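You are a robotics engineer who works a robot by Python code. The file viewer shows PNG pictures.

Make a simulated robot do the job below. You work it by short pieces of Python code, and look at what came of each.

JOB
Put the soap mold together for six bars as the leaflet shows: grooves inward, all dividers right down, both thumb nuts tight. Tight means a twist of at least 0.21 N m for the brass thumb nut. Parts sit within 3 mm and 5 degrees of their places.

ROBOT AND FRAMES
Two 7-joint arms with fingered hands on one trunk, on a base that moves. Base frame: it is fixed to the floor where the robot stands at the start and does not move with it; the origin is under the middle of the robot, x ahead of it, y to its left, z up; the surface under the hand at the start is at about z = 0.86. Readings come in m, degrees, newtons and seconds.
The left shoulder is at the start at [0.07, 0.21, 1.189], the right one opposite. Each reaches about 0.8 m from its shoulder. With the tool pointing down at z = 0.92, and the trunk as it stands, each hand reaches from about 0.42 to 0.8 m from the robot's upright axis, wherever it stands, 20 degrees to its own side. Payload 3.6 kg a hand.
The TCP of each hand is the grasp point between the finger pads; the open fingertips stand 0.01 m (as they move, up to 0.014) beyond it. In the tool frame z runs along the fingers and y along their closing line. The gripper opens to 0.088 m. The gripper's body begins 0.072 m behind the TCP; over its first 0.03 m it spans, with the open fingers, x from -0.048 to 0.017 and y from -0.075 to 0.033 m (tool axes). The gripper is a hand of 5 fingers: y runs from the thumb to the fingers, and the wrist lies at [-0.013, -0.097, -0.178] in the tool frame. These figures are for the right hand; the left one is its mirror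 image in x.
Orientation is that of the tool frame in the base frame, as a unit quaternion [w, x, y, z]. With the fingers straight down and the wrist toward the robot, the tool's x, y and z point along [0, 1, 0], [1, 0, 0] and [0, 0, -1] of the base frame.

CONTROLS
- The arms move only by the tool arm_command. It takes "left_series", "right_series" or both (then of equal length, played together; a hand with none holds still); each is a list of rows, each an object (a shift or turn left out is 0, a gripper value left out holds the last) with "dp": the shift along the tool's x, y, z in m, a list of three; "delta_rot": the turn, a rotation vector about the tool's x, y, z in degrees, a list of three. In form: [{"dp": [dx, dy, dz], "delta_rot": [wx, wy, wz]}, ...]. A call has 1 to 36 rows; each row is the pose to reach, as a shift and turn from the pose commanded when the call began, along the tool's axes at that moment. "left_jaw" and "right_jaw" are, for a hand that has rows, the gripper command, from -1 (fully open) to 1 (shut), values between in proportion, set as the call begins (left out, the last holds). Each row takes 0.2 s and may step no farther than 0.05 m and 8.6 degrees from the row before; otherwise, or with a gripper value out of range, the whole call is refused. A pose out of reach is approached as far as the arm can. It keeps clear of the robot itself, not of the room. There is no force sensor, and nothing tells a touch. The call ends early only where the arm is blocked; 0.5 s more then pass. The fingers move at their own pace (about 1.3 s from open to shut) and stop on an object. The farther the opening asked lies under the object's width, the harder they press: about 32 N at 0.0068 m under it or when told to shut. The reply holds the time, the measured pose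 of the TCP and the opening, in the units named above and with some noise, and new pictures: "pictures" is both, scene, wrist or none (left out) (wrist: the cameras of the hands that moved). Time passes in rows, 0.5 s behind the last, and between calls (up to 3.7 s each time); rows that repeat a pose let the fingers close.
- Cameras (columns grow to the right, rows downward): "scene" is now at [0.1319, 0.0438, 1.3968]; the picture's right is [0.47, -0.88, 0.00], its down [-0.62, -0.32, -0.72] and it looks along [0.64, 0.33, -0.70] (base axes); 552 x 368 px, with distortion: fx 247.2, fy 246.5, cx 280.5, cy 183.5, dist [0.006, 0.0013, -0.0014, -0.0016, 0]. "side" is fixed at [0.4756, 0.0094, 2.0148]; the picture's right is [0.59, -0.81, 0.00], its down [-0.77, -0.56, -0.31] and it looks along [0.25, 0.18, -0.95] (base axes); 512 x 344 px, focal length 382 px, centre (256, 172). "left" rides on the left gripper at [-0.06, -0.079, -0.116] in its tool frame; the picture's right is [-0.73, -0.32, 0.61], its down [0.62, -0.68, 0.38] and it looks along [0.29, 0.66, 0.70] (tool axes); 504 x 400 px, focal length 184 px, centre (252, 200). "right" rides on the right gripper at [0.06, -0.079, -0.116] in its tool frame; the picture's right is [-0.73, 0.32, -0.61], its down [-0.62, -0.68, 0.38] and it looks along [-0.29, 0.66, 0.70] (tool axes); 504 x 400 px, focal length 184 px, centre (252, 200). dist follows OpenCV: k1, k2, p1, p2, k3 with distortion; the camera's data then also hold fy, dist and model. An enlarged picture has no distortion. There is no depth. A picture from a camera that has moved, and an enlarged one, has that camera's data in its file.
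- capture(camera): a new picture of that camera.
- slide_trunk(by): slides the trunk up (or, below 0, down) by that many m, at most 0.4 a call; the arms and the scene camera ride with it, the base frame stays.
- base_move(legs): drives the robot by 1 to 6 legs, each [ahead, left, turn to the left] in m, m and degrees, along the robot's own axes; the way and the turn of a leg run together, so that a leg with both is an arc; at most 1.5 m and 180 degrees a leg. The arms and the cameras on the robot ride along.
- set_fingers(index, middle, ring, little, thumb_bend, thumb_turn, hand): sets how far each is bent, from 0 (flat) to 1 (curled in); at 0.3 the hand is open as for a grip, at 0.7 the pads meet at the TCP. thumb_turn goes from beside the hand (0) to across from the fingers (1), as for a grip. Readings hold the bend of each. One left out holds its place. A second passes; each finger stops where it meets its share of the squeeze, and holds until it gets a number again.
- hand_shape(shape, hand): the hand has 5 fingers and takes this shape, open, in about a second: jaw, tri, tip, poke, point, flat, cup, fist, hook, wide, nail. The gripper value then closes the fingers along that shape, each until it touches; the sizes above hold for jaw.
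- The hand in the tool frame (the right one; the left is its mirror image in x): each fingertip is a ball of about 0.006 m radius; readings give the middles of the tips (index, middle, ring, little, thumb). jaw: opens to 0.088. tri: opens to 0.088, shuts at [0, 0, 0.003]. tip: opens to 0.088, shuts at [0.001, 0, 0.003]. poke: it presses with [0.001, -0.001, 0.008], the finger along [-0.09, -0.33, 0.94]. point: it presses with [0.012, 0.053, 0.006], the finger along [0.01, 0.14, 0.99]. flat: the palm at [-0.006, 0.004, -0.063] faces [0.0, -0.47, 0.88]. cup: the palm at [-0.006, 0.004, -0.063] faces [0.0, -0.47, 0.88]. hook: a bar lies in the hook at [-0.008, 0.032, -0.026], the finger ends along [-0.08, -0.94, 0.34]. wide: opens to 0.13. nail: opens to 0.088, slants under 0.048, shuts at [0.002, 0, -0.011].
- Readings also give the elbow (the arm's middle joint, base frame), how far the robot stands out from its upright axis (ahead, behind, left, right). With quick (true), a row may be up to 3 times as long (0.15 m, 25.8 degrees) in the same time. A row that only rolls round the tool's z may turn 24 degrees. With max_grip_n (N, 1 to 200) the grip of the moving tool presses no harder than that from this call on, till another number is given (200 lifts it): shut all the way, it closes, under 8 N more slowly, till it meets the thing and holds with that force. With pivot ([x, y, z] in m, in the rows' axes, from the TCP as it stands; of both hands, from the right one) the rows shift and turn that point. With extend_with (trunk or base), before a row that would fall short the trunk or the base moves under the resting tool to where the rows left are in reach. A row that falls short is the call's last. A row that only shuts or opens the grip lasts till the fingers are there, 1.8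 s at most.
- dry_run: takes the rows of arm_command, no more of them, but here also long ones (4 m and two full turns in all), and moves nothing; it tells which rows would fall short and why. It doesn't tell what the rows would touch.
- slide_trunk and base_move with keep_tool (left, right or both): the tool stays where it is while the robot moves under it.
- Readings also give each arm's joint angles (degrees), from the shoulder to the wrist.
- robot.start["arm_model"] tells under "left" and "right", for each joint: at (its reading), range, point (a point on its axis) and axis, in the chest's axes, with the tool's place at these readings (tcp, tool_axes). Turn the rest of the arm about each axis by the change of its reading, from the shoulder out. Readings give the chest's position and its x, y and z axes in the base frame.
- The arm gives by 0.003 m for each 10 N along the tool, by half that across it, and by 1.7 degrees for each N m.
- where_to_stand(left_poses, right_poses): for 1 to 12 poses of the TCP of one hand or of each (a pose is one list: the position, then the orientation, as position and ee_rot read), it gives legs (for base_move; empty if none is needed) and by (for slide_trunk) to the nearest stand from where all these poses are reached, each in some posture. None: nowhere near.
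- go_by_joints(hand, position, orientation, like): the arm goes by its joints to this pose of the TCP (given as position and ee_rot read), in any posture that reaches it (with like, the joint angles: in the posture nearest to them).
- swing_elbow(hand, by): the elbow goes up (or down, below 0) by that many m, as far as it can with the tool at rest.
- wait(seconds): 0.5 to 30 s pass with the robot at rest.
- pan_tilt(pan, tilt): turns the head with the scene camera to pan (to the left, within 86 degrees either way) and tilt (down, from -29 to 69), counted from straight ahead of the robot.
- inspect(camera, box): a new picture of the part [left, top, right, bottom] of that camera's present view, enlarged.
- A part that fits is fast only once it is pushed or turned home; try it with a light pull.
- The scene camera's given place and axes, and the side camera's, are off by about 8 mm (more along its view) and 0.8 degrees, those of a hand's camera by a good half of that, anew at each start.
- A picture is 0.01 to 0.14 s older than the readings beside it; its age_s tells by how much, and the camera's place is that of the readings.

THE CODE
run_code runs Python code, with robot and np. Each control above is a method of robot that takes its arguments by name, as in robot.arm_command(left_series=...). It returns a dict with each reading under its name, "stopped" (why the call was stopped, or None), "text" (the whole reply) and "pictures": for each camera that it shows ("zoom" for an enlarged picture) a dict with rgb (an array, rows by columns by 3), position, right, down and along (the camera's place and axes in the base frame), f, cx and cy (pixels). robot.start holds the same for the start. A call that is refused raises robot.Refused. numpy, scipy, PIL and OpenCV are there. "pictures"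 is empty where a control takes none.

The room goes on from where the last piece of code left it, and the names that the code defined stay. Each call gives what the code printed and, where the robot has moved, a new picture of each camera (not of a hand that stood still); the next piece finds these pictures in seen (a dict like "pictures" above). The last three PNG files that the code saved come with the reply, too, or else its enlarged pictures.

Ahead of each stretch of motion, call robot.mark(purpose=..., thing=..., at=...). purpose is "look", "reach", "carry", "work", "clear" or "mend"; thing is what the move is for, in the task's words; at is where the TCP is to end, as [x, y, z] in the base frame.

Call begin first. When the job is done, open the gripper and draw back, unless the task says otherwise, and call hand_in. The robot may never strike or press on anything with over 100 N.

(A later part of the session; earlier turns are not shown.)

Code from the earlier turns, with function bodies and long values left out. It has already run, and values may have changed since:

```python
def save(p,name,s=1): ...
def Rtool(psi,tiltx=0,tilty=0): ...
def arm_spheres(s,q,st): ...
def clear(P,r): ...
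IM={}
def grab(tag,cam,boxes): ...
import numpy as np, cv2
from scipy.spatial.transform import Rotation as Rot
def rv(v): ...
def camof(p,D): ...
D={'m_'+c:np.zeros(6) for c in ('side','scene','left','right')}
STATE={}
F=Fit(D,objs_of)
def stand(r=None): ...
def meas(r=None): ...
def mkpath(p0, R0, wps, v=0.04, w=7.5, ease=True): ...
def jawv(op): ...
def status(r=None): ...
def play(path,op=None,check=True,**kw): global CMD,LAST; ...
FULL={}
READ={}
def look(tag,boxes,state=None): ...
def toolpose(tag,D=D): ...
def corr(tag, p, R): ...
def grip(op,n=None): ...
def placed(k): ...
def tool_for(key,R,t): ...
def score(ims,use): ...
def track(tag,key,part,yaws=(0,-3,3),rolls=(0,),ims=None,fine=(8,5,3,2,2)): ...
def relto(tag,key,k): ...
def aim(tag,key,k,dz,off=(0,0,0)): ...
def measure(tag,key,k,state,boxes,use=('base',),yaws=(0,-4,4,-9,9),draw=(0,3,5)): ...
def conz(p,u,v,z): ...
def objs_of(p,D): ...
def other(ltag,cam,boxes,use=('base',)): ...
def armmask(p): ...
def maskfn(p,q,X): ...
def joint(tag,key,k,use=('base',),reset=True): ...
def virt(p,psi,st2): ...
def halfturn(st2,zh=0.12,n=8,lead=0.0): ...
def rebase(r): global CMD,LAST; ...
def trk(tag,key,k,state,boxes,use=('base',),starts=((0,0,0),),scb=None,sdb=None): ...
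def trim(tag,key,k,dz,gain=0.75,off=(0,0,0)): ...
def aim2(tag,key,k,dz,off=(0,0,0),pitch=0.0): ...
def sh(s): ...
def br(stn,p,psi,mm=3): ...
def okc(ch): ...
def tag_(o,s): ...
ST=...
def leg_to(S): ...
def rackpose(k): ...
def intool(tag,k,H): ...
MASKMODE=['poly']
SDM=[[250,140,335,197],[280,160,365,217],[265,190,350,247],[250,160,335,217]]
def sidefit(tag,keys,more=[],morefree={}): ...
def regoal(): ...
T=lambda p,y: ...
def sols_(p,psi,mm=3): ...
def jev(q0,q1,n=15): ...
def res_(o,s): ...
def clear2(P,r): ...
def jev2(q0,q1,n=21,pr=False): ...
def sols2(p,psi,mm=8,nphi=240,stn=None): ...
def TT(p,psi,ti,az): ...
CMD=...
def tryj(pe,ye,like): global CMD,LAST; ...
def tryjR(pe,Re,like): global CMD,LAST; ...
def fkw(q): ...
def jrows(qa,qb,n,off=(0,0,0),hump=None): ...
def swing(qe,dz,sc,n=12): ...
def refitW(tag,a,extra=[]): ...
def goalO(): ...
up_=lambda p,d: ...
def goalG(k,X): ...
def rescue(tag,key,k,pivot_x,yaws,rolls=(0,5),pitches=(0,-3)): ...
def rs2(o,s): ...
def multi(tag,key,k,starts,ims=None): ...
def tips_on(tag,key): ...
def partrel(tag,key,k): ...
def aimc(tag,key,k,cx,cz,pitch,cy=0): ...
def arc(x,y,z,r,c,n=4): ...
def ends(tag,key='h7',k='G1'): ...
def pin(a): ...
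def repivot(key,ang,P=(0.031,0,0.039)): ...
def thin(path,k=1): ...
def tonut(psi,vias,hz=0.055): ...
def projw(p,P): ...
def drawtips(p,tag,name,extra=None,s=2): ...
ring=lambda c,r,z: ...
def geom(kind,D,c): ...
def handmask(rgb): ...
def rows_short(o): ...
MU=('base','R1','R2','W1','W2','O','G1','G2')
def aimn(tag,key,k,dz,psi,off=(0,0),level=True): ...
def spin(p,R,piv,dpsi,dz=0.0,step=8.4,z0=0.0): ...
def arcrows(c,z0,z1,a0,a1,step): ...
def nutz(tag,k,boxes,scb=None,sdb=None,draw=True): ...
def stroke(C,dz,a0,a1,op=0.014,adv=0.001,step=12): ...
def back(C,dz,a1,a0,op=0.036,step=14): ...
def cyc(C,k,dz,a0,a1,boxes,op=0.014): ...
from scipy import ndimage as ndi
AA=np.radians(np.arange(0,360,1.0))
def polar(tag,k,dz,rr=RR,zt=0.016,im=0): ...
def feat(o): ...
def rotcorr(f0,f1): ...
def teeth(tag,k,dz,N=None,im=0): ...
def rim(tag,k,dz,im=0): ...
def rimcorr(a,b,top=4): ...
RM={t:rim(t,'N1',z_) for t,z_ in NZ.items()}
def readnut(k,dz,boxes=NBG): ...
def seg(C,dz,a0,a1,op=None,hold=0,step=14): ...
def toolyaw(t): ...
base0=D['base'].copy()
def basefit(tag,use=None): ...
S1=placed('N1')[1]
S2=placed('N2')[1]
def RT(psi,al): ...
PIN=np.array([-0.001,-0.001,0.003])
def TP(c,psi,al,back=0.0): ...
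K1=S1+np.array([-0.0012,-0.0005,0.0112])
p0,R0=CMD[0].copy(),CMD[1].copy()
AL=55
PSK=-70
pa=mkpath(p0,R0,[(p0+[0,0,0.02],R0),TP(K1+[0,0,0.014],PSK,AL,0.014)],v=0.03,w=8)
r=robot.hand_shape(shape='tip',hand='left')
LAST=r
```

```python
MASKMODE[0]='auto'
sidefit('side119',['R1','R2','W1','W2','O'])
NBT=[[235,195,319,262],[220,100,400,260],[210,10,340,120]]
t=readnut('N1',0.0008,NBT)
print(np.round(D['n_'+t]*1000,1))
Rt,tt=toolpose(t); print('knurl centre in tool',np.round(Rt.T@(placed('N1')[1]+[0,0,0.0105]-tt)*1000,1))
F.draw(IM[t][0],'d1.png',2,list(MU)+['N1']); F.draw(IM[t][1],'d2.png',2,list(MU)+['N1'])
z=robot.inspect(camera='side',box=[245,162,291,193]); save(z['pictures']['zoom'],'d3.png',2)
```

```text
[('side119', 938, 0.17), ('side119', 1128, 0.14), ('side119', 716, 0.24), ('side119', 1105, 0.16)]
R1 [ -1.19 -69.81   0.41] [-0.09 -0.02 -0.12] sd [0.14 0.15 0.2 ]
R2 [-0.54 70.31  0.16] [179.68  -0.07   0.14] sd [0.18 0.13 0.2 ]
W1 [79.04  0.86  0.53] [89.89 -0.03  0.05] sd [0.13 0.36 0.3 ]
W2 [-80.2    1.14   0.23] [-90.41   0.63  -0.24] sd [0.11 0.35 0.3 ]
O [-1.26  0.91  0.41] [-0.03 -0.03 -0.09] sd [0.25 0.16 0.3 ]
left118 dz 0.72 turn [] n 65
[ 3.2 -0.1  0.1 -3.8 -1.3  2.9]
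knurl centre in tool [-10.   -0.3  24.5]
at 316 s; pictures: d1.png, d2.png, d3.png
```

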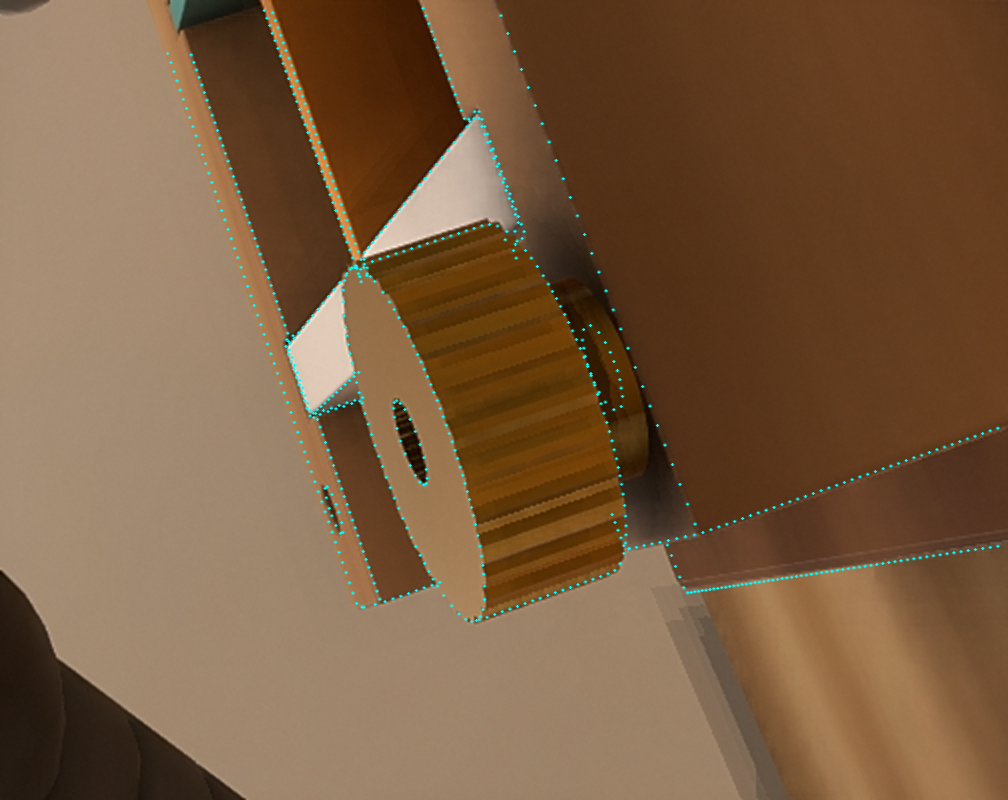

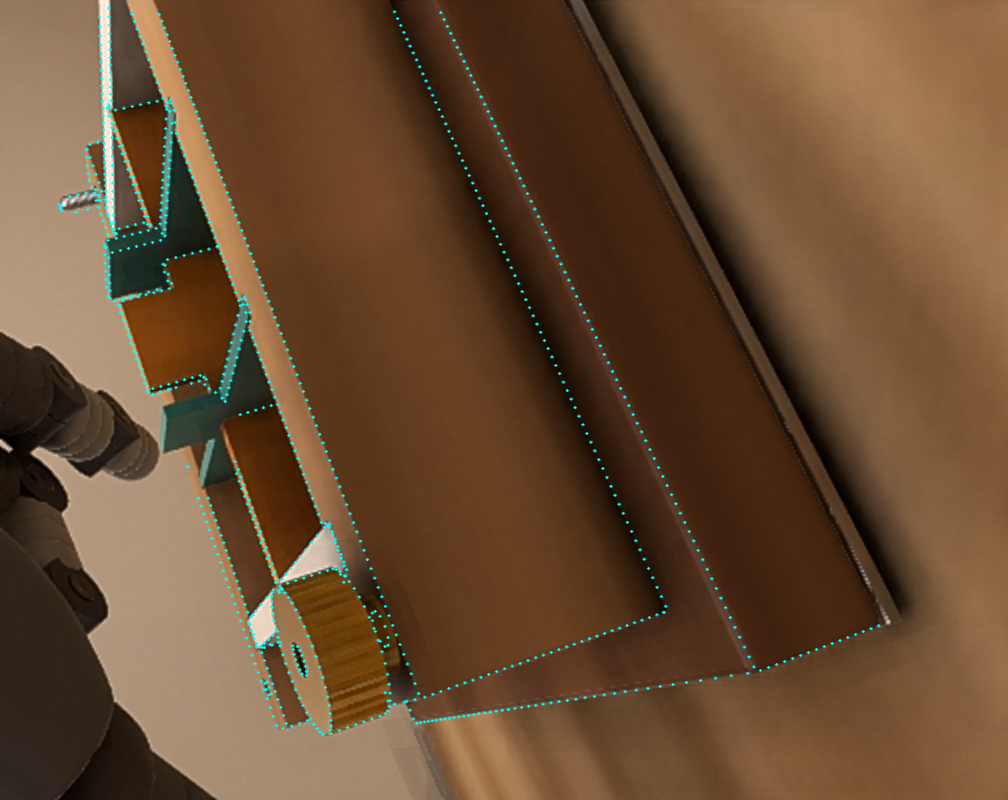

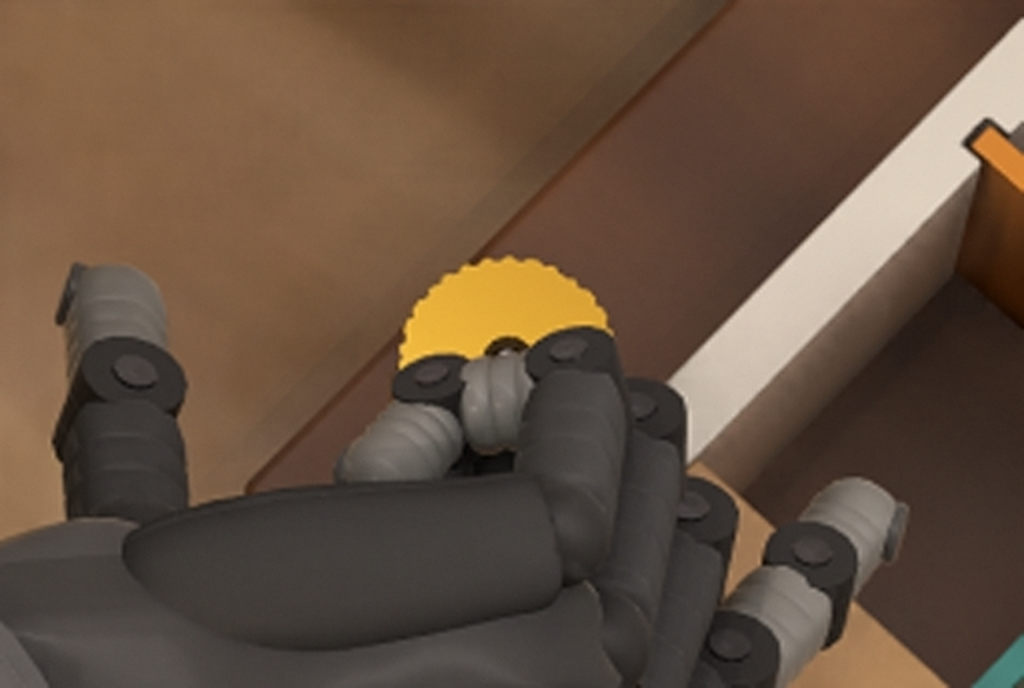

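```python
PINc=np.array([0.0008,-0.0006,0.003])
KC=placed('N1')[1]+np.array([0,0,0.0112])
Rk=RT(PSK,AL); pg,Rg_=corr(t,KC-Rk@PINc,Rk)
print(np.round(pg,4),np.round(TP(K1,PSK,AL)[0],4))
play([((CMD[0]+pg)/2+np.array([0,0,0.002]),Rg_),(pg+(CMD[0]-pg)*0.15,Rg_),(pg,Rg_),(pg,Rg_)],op=0.038)
print(LAST['left_fingertips'])
MASKMODE[0]='auto'
NBT=[[210,180,310,260],[200,100,380,260],[190,10,340,130]]
t=readnut('N1',0.0008,NBT)
Rt,tt=toolpose(t); print('knurl centre in tool',np.round(Rt.T@(KC-tt)*1000,1))
tp=np.array(LAST['left_fingertips'])[[0,4]]@Rt.T+tt; print('tips vs knurl centre (along x_h, along y, up)',np.round((tp-KC)@Rtool(PSK)*[1,1,-1]*1000,1))
drawtips(IM[t][0],t,'d1.png',np.r_[ring(KC,0.0141,0.0055),ring(KC,0.0141,-0.0055)])
z=robot.inspect(camera='side',box=[245,162,291,193]); save(z['pictures']['zoom'],'d3.png',2)
```

```text
[0.7568 0.1689 0.9567] [0.7568 0.1691 0.9552]
t 317.0 stopped: None | tcp [0.7572 0.1692 0.9563] yaw -69.91 | err mm [ 0.4  0.3 -0.4] deg [-0.1   0.17  0.4 ] | open 0.0335 | q [66.6, 74.9, -118.6, 116.0, -11.6, -75.1, 61.4] chest [0.152, 0.3027, 1.326]
[[0.0003, 0.0218, 0.0036], [0.0064, -0.0032, -0.0398], [0.0205, -0.0062, -0.0472], [0.0307, -0.0066, -0.052], [0.0005, -0.0233, 0.0028]]
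left119 dz 0.31 turn [] n 0
knurl centre in tool [ 0.1 -1.1  1.4]
tips vs knurl centre (along x_h, along y, up) [[  1.9  22.9  -1. ]
 [  1.3 -22.2  -0.5]]
at 317 s; pictures: scene, left, side, d1.png, d3.png
```

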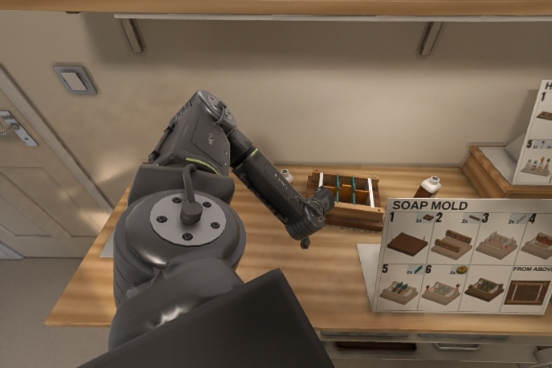

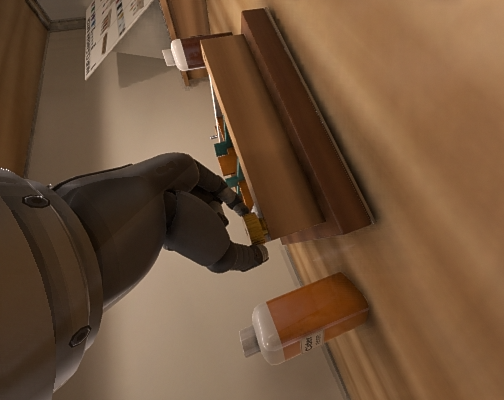

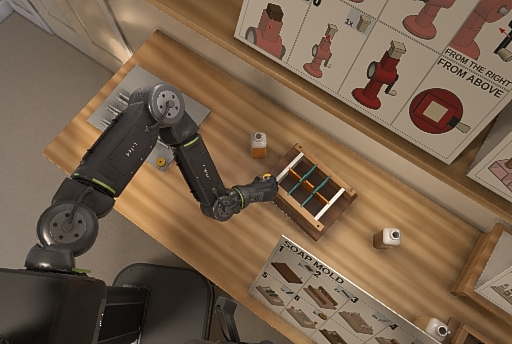

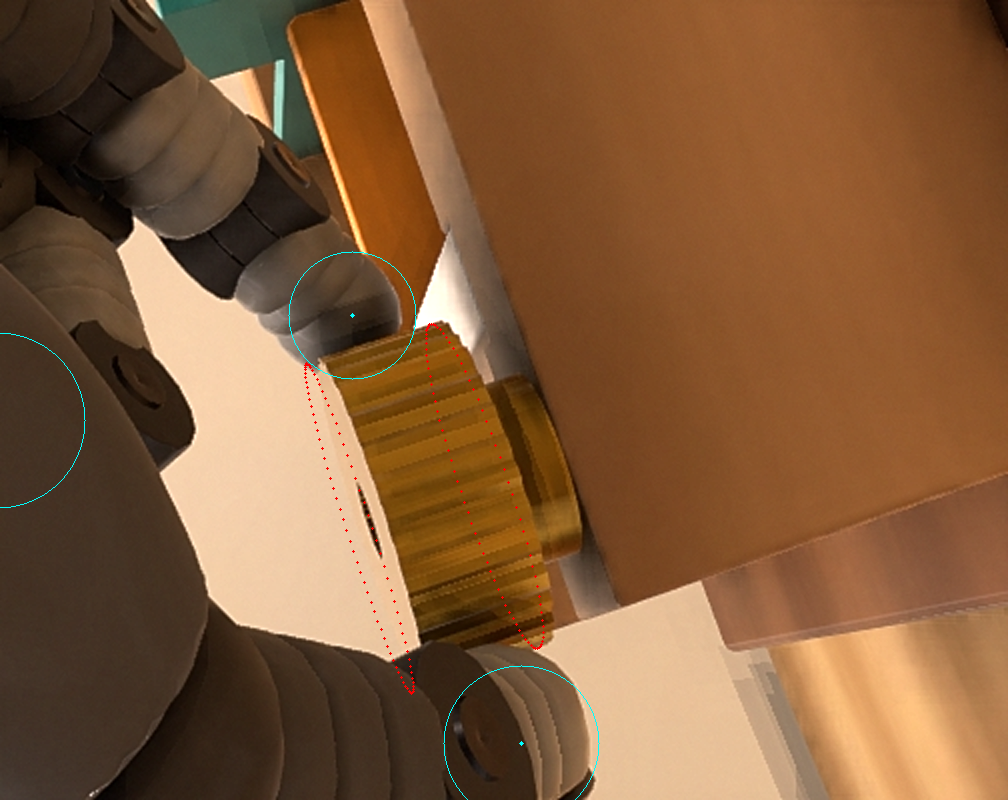

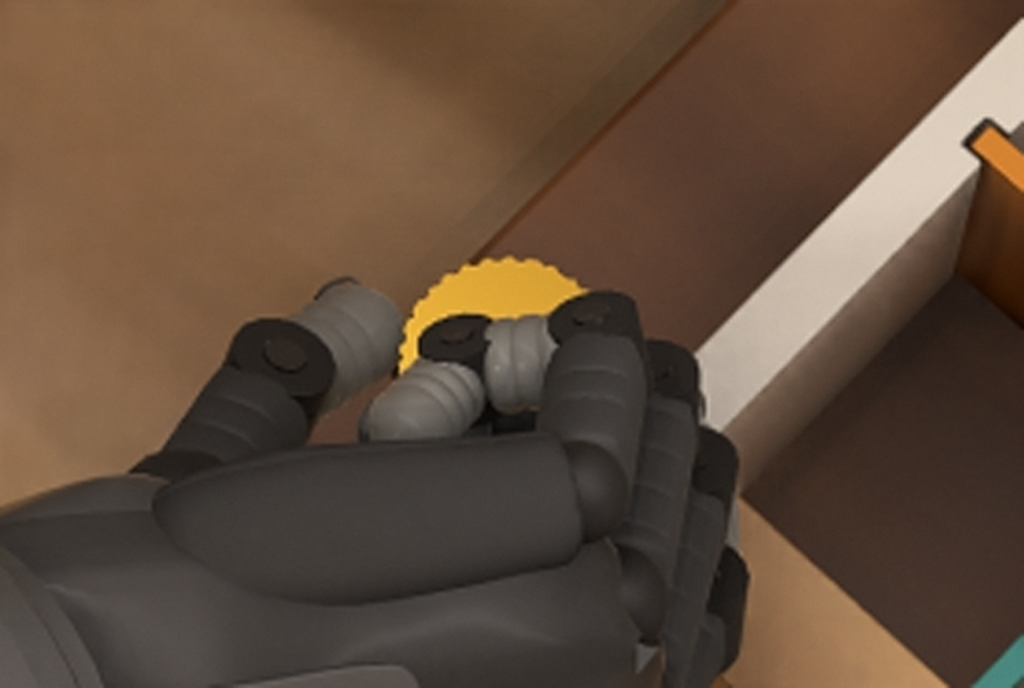

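```python
def flank(tag,k,dz=0.8,im=0):
    p=IM[tag][im]; c=placed(k)[1].copy(); c[2]=0.9414+dz/1000
    Rc,tc=camof(p,D); a0=np.degrees(np.arctan2(tc[1]-c[1],tc[0]-c[0]))
    aa=np.radians(np.arange(0,360,0.5)); hs=np.arange(0.0075,0.0136,0.0005)
    P=np.stack([np.tile(c[0]+0.014*np.cos(aa),(len(hs),1)),np.tile(c[1]+0.014*np.sin(aa),(len(hs),1)),np.repeat((c[2]+hs)[:,None],len(aa),1)],-1)
    uv,_=projw(p,P.reshape(-1,3)); rgb=p['rgb'].astype(float)
    o=np.stack([ndi.map_coordinates(rgb[...,j],[uv[:,1],uv[:,0]],order=1) for j in range(3)],-1).reshape(len(hs),len(aa),3)
    rel=(np.degrees(aa)-a0+180)%360-180
    return o,rel
def TB(c,psi,al,be,pin=PINc):
    R=Rtool(psi)@rv(np.array([np.radians(be),0,0]))@rv(np.array([0,np.radians(al),0])); return np.array(c,float)-R@pin,R
xh=Rtool(PSK)[:,0]
Rn_=Rtool(PSK)@rv(np.array([np.radians(4),0,0]))@Rtool(PSK).T
pin_cmd=CMD[0]+CMD[1]@PIN
pn=pin_cmd-0.0015*xh-np.array([0,0,0.0006])
Rnew=Rn_@CMD[1]; pnew=pn-Rnew@PIN
robot.mark(purpose='work',thing='first brass thumb nut',at=[float(x) for x in pnew])
play([(pnew,Rnew)]*2)
grip(0.017)
print(LAST['left_fingertips'],LAST['left_bend'])
MASKMODE[0]='poly'
NBT=[[210,185,294,252],[200,100,380,260],[190,10,340,130]]
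t=readnut('N1',0.0008,NBT)
drawtips(IM[t][0],t,'d1.png',np.r_[ring(KC,0.0141,0.0055),ring(KC,0.0141,-0.0055)])
z=robot.inspect(camera='side',box=[245,162,291,193]); save(z['pictures']['zoom'],'d3.png',2); SZ=[z['pictures']['zoom']]
```

```text
t 317.8 stopped: None | tcp [0.7558 0.1681 0.9554] yaw -70.09 | err mm [ 0.4 -0.1 -0.6] deg [0.09 0.1  0.23] | open 0.0384 | q [67.8, 74.4, -118.0, 116.0, -7.0, -74.7, 56.6] chest [0.152, 0.3026, 1.326]
t 319.2 stopped: None | tcp [0.7545 0.1671 0.9562] yaw -70.10 | err mm [-0.9 -1.1  0.2] deg [-0.17  0.06  0.23] | open 0.0209 | q [67.8, 74.4, -118.0, 116.1, -7.0, -74.8, 56.6] chest [0.1521, 0.3021, 1.3254]
[[-0.0019, 0.0154, 0.0029], [0.007, -0.0028, -0.046], [0.0206, -0.0057, -0.0522], [0.0296, -0.0058, -0.0551], [-0.0012, -0.0179, 0.003]] [0.62, 0.98, 0.99, 1.0, 0.59, 1.0]
left120 dz 0.55 turn [] n 5
at 319 s; pictures: scene, left, side, d1.png, d3.png
```

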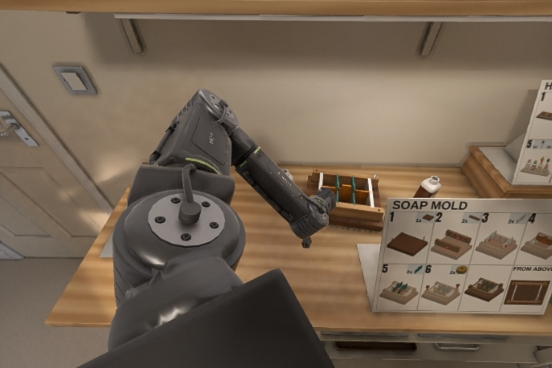

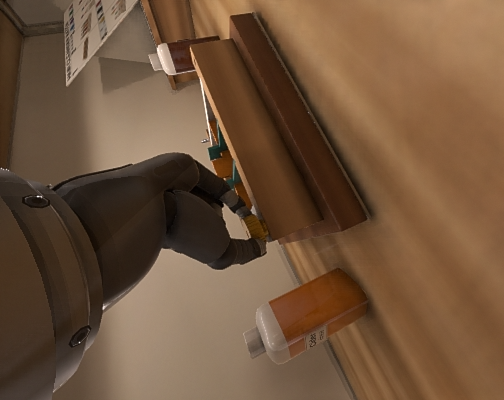

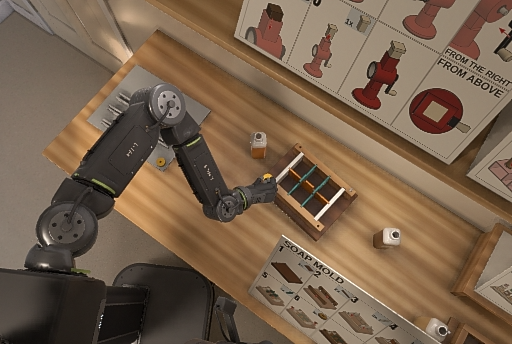

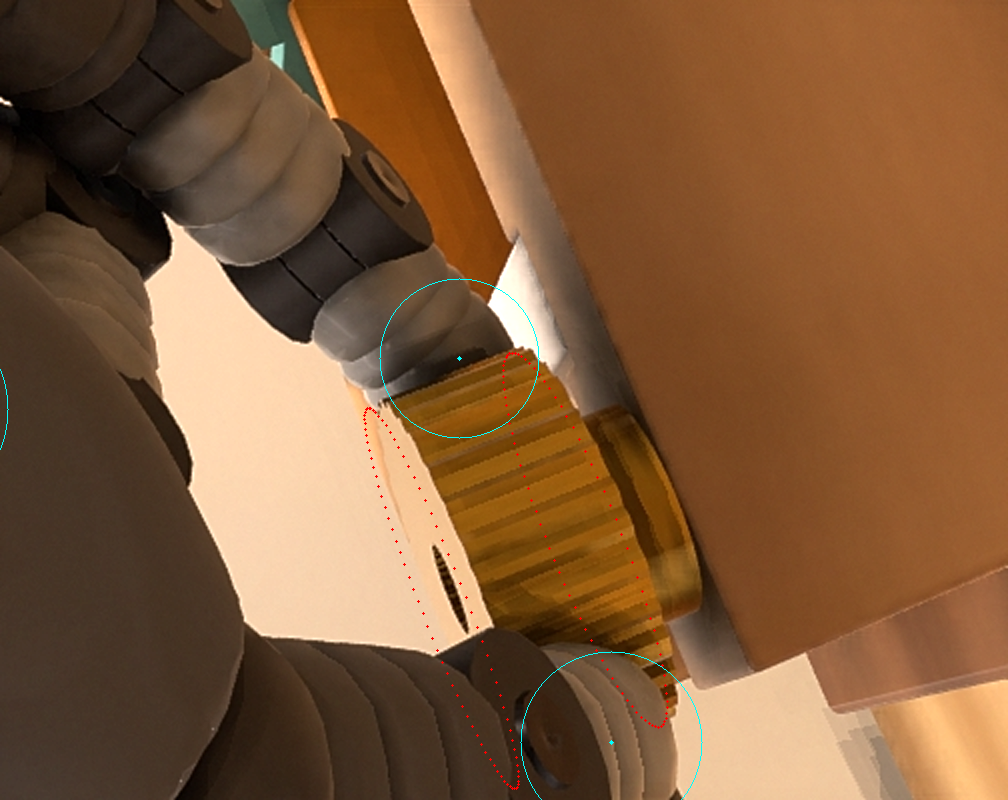

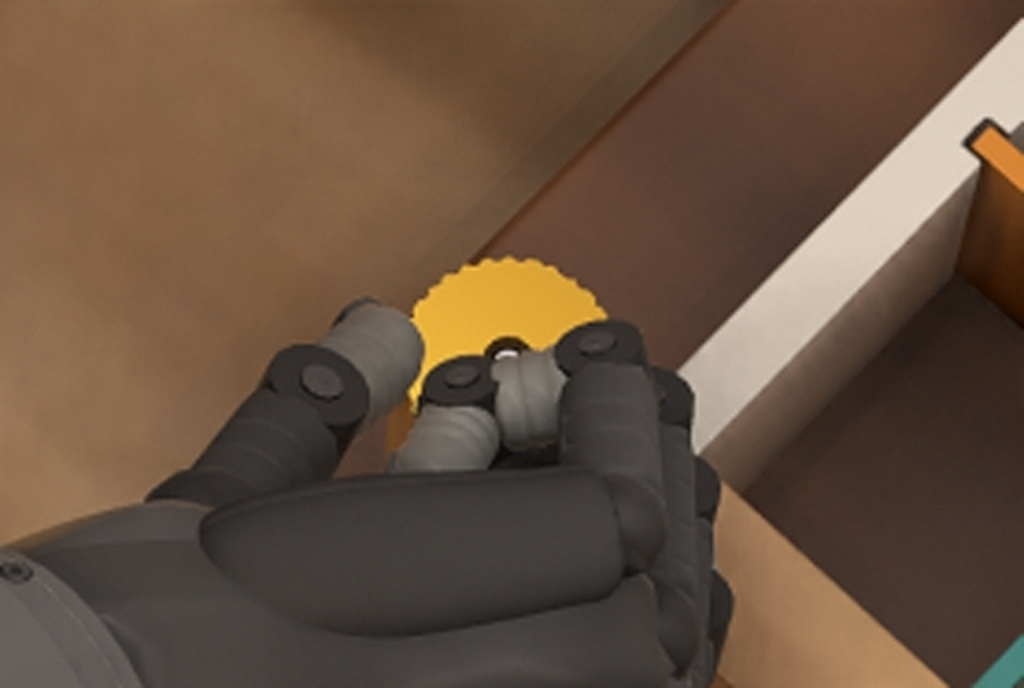

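```python
sn=[0]
def siderim(k,box):
    tg_='sd%d'%sn[0]; sn[0]+=1
    IM[tg_]=[]; STATE[tg_]=dict(ST); D['n_'+tg_]=np.zeros(6)
    grab(tg_,'side',[box]+SDM[1:3])
    F.run(IM[tg_][1:],{'base':(None,np.array([0.01,0.01,1e-5,0.1,1e-5,1e-5]))},rads=(16,10,6,4,3,2),use=list(MU),verbose=False)
    rr=np.arange(0.0115,0.0170,0.0001); o=polar(tg_,k,0.7,rr=rr)
    y=np.clip((o[...,0]-o[...,2]-80)/60,0,1)
    r=0.0115+np.minimum.accumulate(y,axis=0).sum(0)*0.0001
    v=(y[:8].min(0)>0.9)&(r>0.0127)&(r<0.0160)&(y[-5:].max(0)<0.2)
    v=ndi.binary_erosion(v,iterations=3,border_value=1).astype(float)
    sm=ndi.gaussian_filter1d(r*v,8,mode='wrap')/np.maximum(ndi.gaussian_filter1d(v,8,mode='wrap'),1e-3)
    f=(r-sm)*v*1000; c=(f*np.exp(30j*AA)).sum()
    ph=np.degrees(np.angle(c))/30; by=np.degrees(D['base'][3])
    print(tg_,'tooth phase %.2f'%ph,'rel base %.2f'%((ph-by)%12),'amp %.2f'%(abs(c)/max(v.sum(),1)*2),'n',int(v.sum()),'| base',np.round(D['base'][:2]*1000,1),round(by,2))
    return tg_
SB1=[245,162,291,193]
s0=siderim('N1',SB1)
piv=CMD[0]+CMD[1]@PIN
def twist(d,op=None,hold=0):
    pa=[(CMD[0].copy(),CMD[1].copy())]*hold+spin(CMD[0],CMD[1],piv,d,step=4.2)
    play(pa,op=op); print(LAST['left_fingertips'][0],LAST['left_fingertips'][4])
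twist(-8,op=0.013,hold=2)
s1=siderim('N1',SB1); save(IM[s1][0],'d3.png',2)
r=robot.inspect(camera='left',box=[210,185,294,252]); save(r['pictures']['zoom'],'d1.png',2)
```

```text
sd0 tooth phase -1.82 rel base 11.45 amp 0.14 n 118 | base [818.9  64.8] 82.73
t 320.7 stopped: None | tcp [0.7532 0.1686 0.957 ] yaw -77.86 | err mm [-2.   0.2  1. ] deg [0.17 0.29 0.47] | open 0.0175 | q [67.4, 77.9, -119.0, 117.1, -13.2, -67.1, 54.6] chest [0.1502, 0.3018, 1.3255]
[0.0006, 0.0149, 0.0027] [-0.0021, -0.0152, 0.0025]
sd1 tooth phase -1.98 rel base 11.30 amp 0.14 n 135 | base [818.9  64.8] 82.72
at 321 s; pictures: scene, left, side, d3.png, d1.png
```

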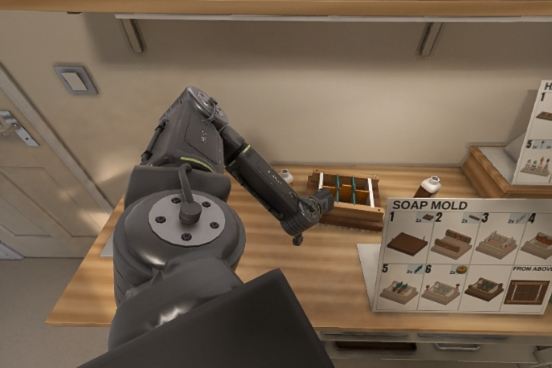

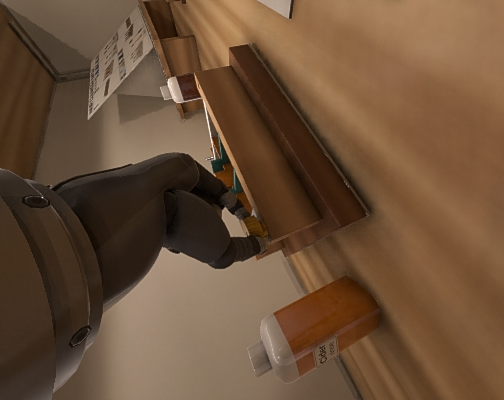

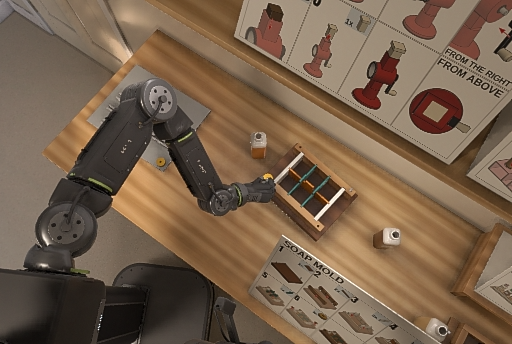

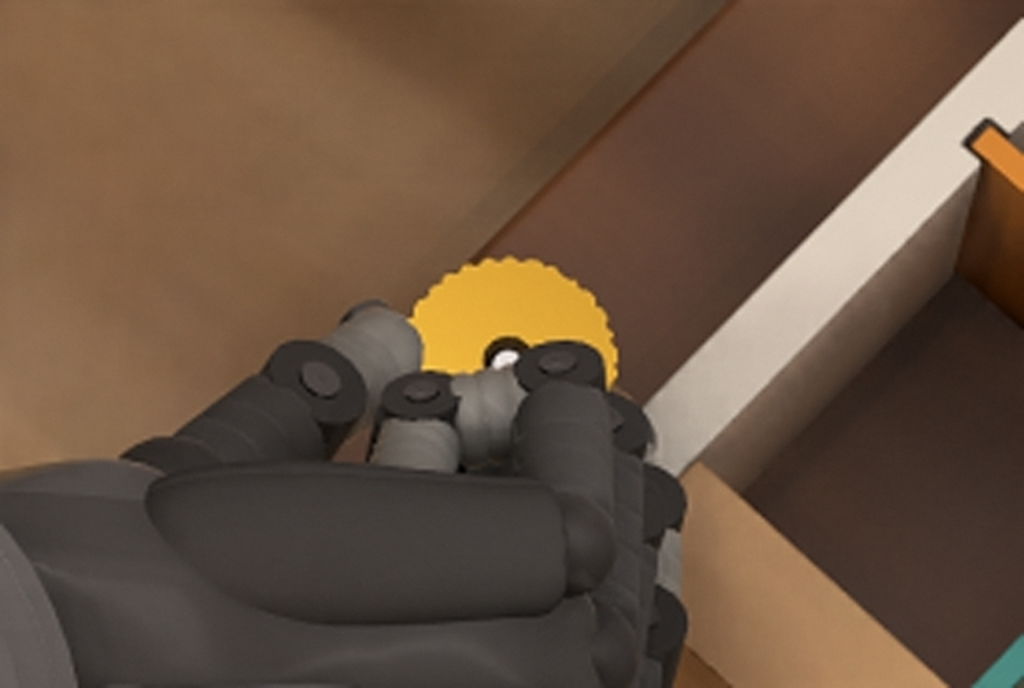

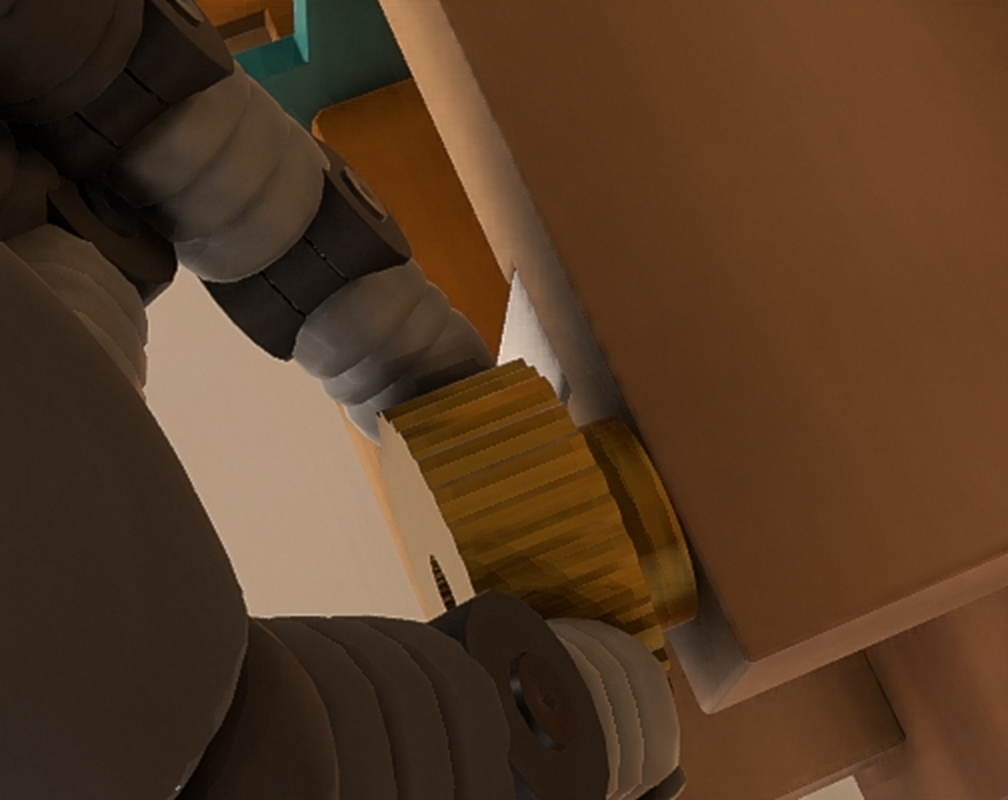

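```python
piv=piv+0.0007*Rtool(-78)[:,0]; CMD[0]=CMD[0]  # pivot only
twist(-8)
s2=siderim('N1',SB1); save(IM[s2][0],'d3.png',2)
r=robot.inspect(camera='left',box=[210,185,294,252]); save(r['pictures']['zoom'],'d1.png',2)
```

```text
t 321.7 stopped: None | tcp [0.75   0.1672 0.9581] yaw -85.74 | err mm [-5.  -1.5  2.1] deg [-0.01  0.45  0.61] | open 0.018 | q [66.8, 81.5, -119.6, 117.6, -20.5, -59.1, 54.0] chest [0.1493, 0.3024, 1.3266]
[-0.0012, 0.0123, 0.0025] [-0.0021, -0.0152, 0.0025]
sd2 tooth phase -1.28 rel base 0.16 amp 0.08 n 197 | base [819.2  64.9] 82.57
at 322 s; pictures: scene, left, side, d3.png, d1.png
```

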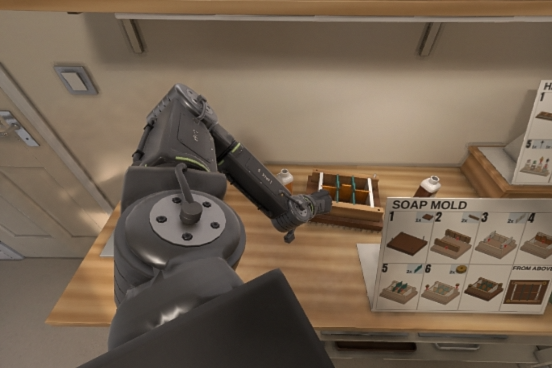

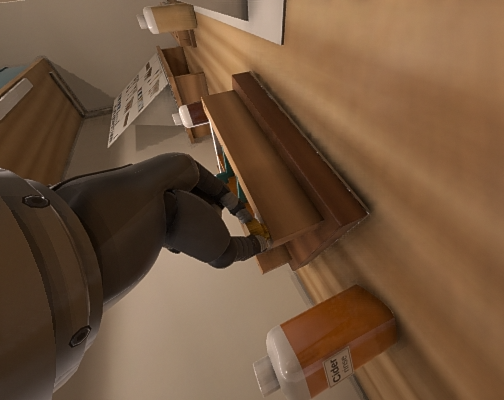

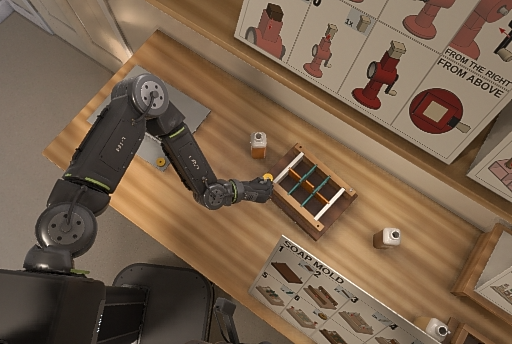

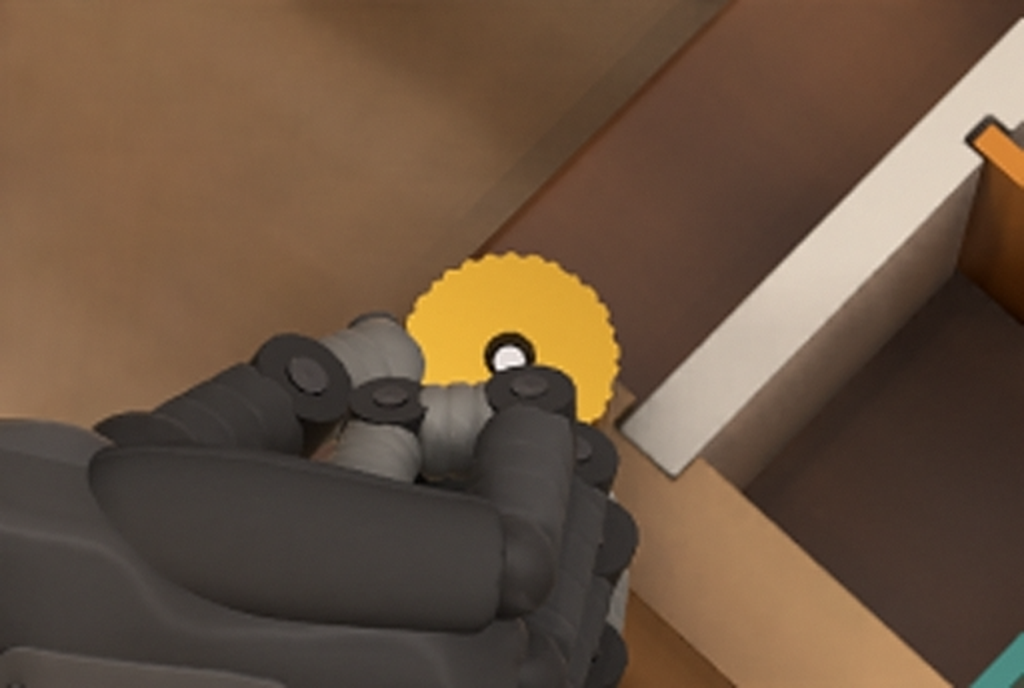

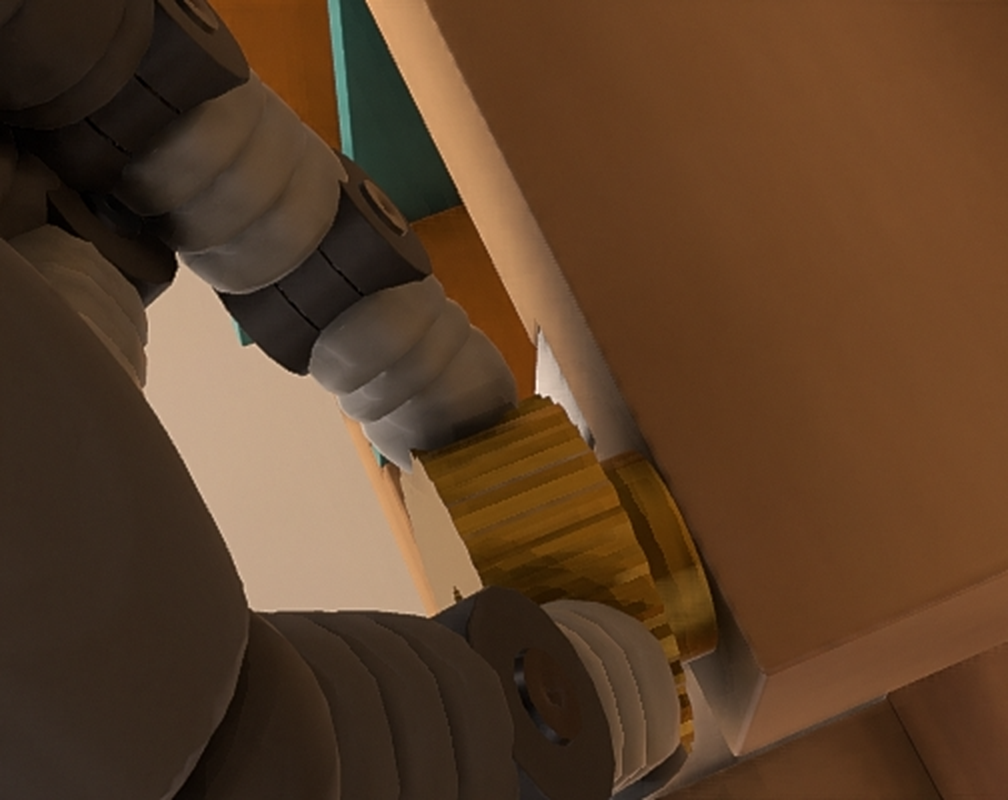

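```python
def campose(tag,boxes):
    look(tag,boxes,ST); ims=[FULL[tag]]+IM[tag]
    big=np.array([0.01]*3+[0.02]*3)
    F.run(ims,{'n_'+tag:(np.zeros(6),big)},rads=(12,8,5,3,2,2),use=list(MU),verbose=False)
    R,t_=toolpose(tag); return R,t_,READ[tag]
CB=[[190,60,310,160],[230,120,380,240],[240,200,380,300]]
cA=campose('left130',CB); cA2=campose('left131',CB)
print('repeat',np.round(Rot.from_matrix(cA2[0]@cA[0].T).as_rotvec(degrees=True),3),np.round((cA2[1]-cA[1])*1000,2))
F.draw(FULL['left130'],'d2.png',2,list(MU))
qA=np.array(LAST['left_joint angles']); chA=np.array(LAST['chest axes']); rA=meas()
grip(0.038)
cB=campose('left132',CB)
qB=np.array(LAST['left_joint angles']); chB=np.array(LAST['chest axes']); rB=meas()
print('cam rot loaded-free (world deg)',np.round(Rot.from_matrix(cA[0]@cB[0].T).as_rotvec(degrees=True),3),np.round((cA[1]-cB[1])*1000,2))
print('read rot',np.round(Rot.from_matrix(rA[1]@rB[1].T).as_rotvec(degrees=True),3),np.round((rA[0]-rB[0])*1000,2))
print('dq',np.round(qA-qB,2),'chest',np.round(Rot.from_matrix(chA.T@chB).as_rotvec(degrees=True),3))
am=robot.start['arm_model']['left']; print(am)
s3=siderim('N1',SB1); save(IM[s3][0],'d3.png',2)
f,v=RM['left116']; c=(f*np.exp(30j*AA)).sum(); print('phase at 116',(np.degrees(np.angle(c))/30-np.degrees(base0[3]))%12)
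f,v=RM['left115']; c=(f*np.exp(30j*AA)).sum(); print('phase at 115',(np.degrees(np.angle(c))/30-np.degrees(base0[3]))%12)
```

```text
repeat [ 0.002 -0.001  0.001] [-0.01  0.    0.  ]
t 323.4 stopped: None | tcp [0.7549 0.1693 0.9559] yaw -85.79 | err mm [-0.1  0.6 -0.1] deg [-0.11  0.19  0.54] | open 0.0382 | q [66.9, 81.7, -119.6, 117.2, -20.8, -58.7, 54.1] chest [0.1529, 0.3018, 1.3263]
cam rot loaded-free (world deg) [0.078 0.141 0.104] [-4.99 -0.42  0.95]
read rot [0.092 0.258 0.061] [-4.9 -2.1  2.2]
dq [-0.1 -0.2  0.   0.4  0.3 -0.4 -0.1] chest [-0.001 -0.136 -0.013]
{'at': [29.68, 131.21, -29.97, 130.42, 107.51, -37.65, 22.84], 'range': [[-66.0, 170.0], [-23.0, 147.0], [-147.0, 147.0], [2.0, 144.0], [-164.0, 164.0], [-81.0, 81.0], [-172.0, 172.0]], 'point': [[0.0678, 0.1406, 0.0005], [0.0678, 0.2086, 0.0006], [0.0377, 0.2777, 0.0533], [-0.0053, 0.4487, 0.1794], [0.0916, 0.4495, 0.1669], [0.2751, 0.4026, 0.1091], [0.3083, 0.4026, 0.0652]], 'axis': [[0.0, -1.0, -0.0014], [0.8679, -0.0007, 0.4968], [0.3273, -0.7514, -0.5729], [-0.1098, 0.572, -0.8129], [-0.9267, 0.2368, 0.2918], [-0.3097, -0.9211, -0.2361], [-0.6038, -0.0013, 0.7971]], 'slides': [False, False, False, False, False, False, False], 'tcp': [0.3724, 0.3903, -0.0685], 'tool_axes': [[0.0003, 1.0, 0.0018], [1.0, -0.0003, 0.0025], [0.0025, 0.0018, -1.0]]}
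sd3 tooth phase -2.13 rel base 11.30 amp 0.12 n 137 | base [819.2  64.9] 82.57
phase at 116 2.2208349615462595
phase at 115 1.6148866801180617
at 323 s; pictures: scene, left, side, d2.png, d3.png
```

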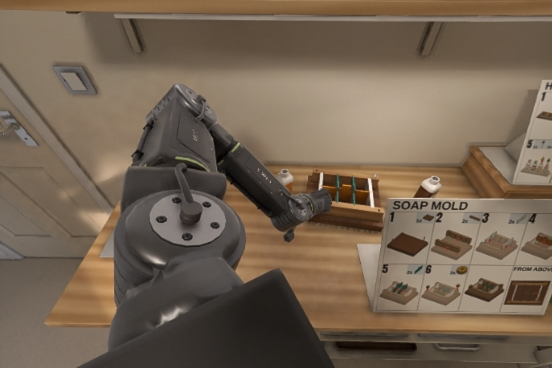

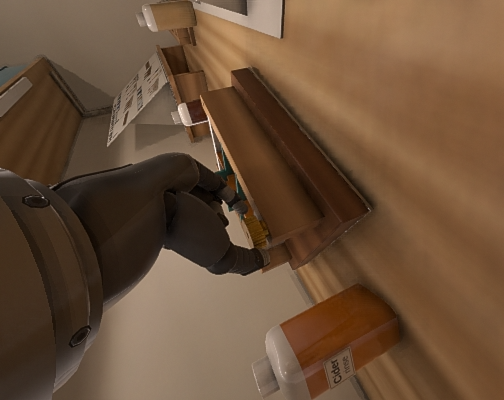

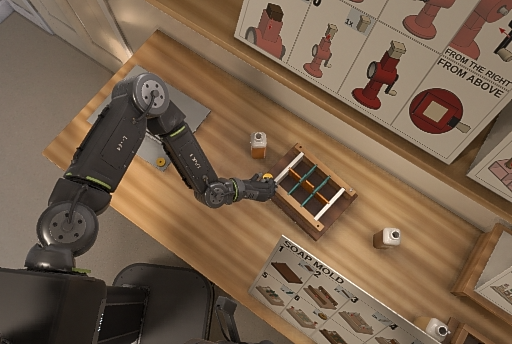

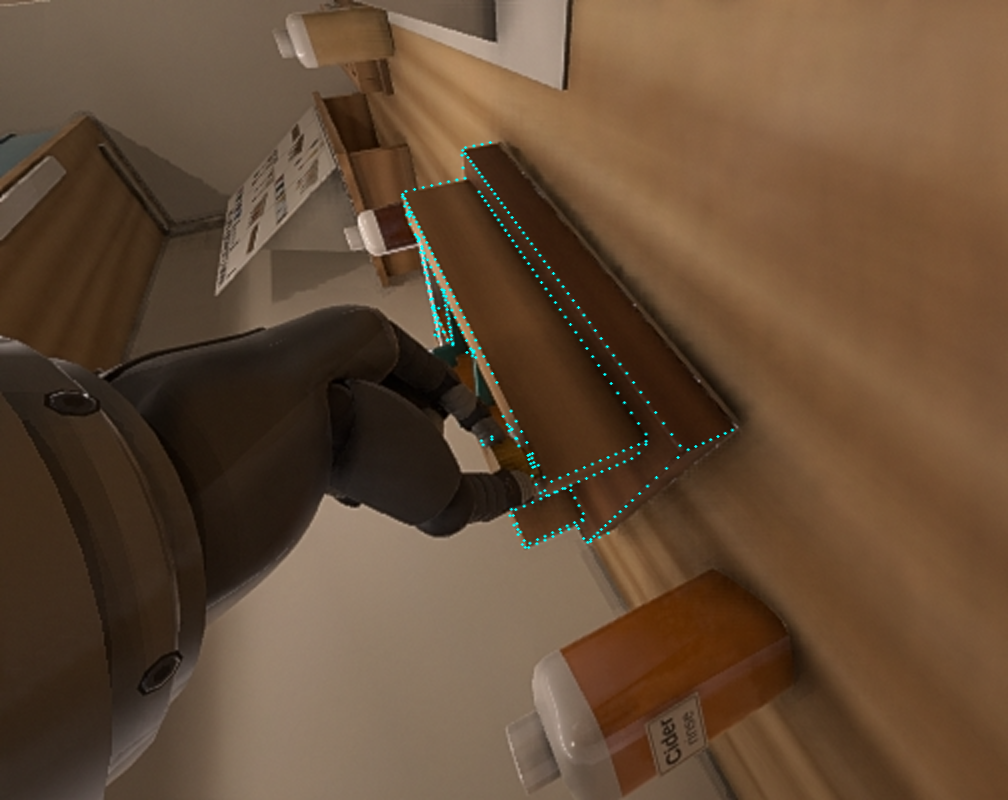

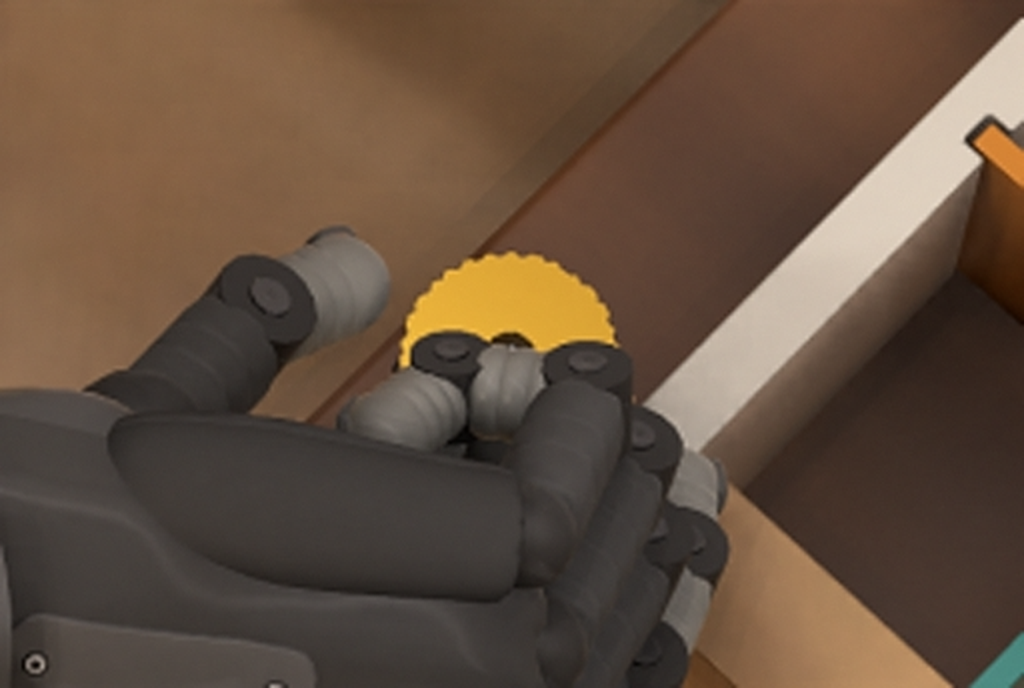

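```python
S1=placed('N1')[1]; S2=placed('N2')[1]; st=stand(); print(st,S2)
o=sols2(S2+[0,0,0.015],-30,mm=5,nphi=120,stn=(0.15,0.15,-60,1.325)); print(type(o),len(o)); print(o[:2] if len(o) else o)
c=sols2.__code__; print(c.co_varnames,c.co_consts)
c=clear.__code__; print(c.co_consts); c=clear2.__code__; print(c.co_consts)
```

```text
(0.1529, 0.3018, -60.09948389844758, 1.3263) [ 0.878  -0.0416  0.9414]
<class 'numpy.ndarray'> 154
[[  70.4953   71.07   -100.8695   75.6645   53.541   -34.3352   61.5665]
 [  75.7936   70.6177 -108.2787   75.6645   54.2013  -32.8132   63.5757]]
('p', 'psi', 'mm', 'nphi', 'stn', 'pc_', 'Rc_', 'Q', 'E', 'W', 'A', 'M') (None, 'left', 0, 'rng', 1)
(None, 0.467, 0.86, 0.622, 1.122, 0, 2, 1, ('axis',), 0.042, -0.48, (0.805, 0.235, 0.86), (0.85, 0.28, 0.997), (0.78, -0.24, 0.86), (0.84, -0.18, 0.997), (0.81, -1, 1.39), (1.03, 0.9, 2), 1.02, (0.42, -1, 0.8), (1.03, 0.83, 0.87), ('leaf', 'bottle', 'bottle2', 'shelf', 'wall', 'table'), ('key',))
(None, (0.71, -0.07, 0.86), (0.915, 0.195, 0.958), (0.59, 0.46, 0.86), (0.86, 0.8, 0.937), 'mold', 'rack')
at 323 s; pictures: none, as the robot has not moved
```

```python
def rng_at(P,stn,psis,mm=6):
    s=''; cl=[]
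    for psi in psis:
        Q=sols2(P,psi,mm=mm,nphi=72,stn=stn)
        Q=[q for q in Q if q[5]<0 and q[2]<0 and q[0]>0 and q[4]>-20 and q[1]>25]
        if not Q: s+='.'; continue
        best=max((clear(*arm_spheres('left',q,stn)[:2]) for q in Q[::max(1,len(Q)//6)]),key=lambda x:x[0])
        s+='#' if best[0]>0.03 else ('+' if best[0]>0.01 else '!')
    return s
psis=list(range(50,-191,-10)); print(' '*28+''.join('|' if p%50==0 else ' ' for p in psis))
for hd,x in ((-60,0.15),(-75,0.165),(-85,0.18),(-45,0.14)):
    for y in (0.22,0.14,0.06,-0.02):
        for cz in (1.27,1.326):
            stn=(x,y,hd,cz)
            print('%-27s'%str(stn),rng_at(S2+[0,0,0.015],stn,psis),' S1',rng_at(S1+[0,0,0.015],stn,psis[::2]))
```

```text
|    |    |    |    |    
Traceback (most recent call last):
  File "code248", line 16, in <module>
    print('%-27s'%str(stn),rng_at(S2+[0,0,0.015],stn,psis),' S1',rng_at(S1+[0,0,0.015],stn,psis[::2]))
                           ~~~~~~^^^^^^^^^^^^^^^^^^^^^^^^^
  File "code248", line 8, in rng_at
    best=max((clear(*arm_spheres('left',q,stn)[:2]) for q in Q[::max(1,len(Q)//6)]),key=lambda x:x[0])
  File "code248", line 8, in <genexpr>
    best=max((clear(*arm_spheres('left',q,stn)[:2]) for q in Q[::max(1,len(Q)//6)]),key=lambda x:x[0])
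                     ~~~~~~~~~~~^^^^^^^^^^^^^^
  File "code10", line 5, in arm_spheres
    P=np.vstack([seg(pts[1],pts[3],6),seg(pts[3],pts[5],8),seg(pts[5],T([-0.014,-0.02,-0.075]),4),[T([0.06,-0.079,-0.116])],[T([0.04,-0.1,-0.14])]])
                 ~~~^^^^^^^^^^^^^^^^^
TypeError: seg() missing 1 required positional argument: 'a1'
at 323 s; pictures: none, as the robot has not moved
```

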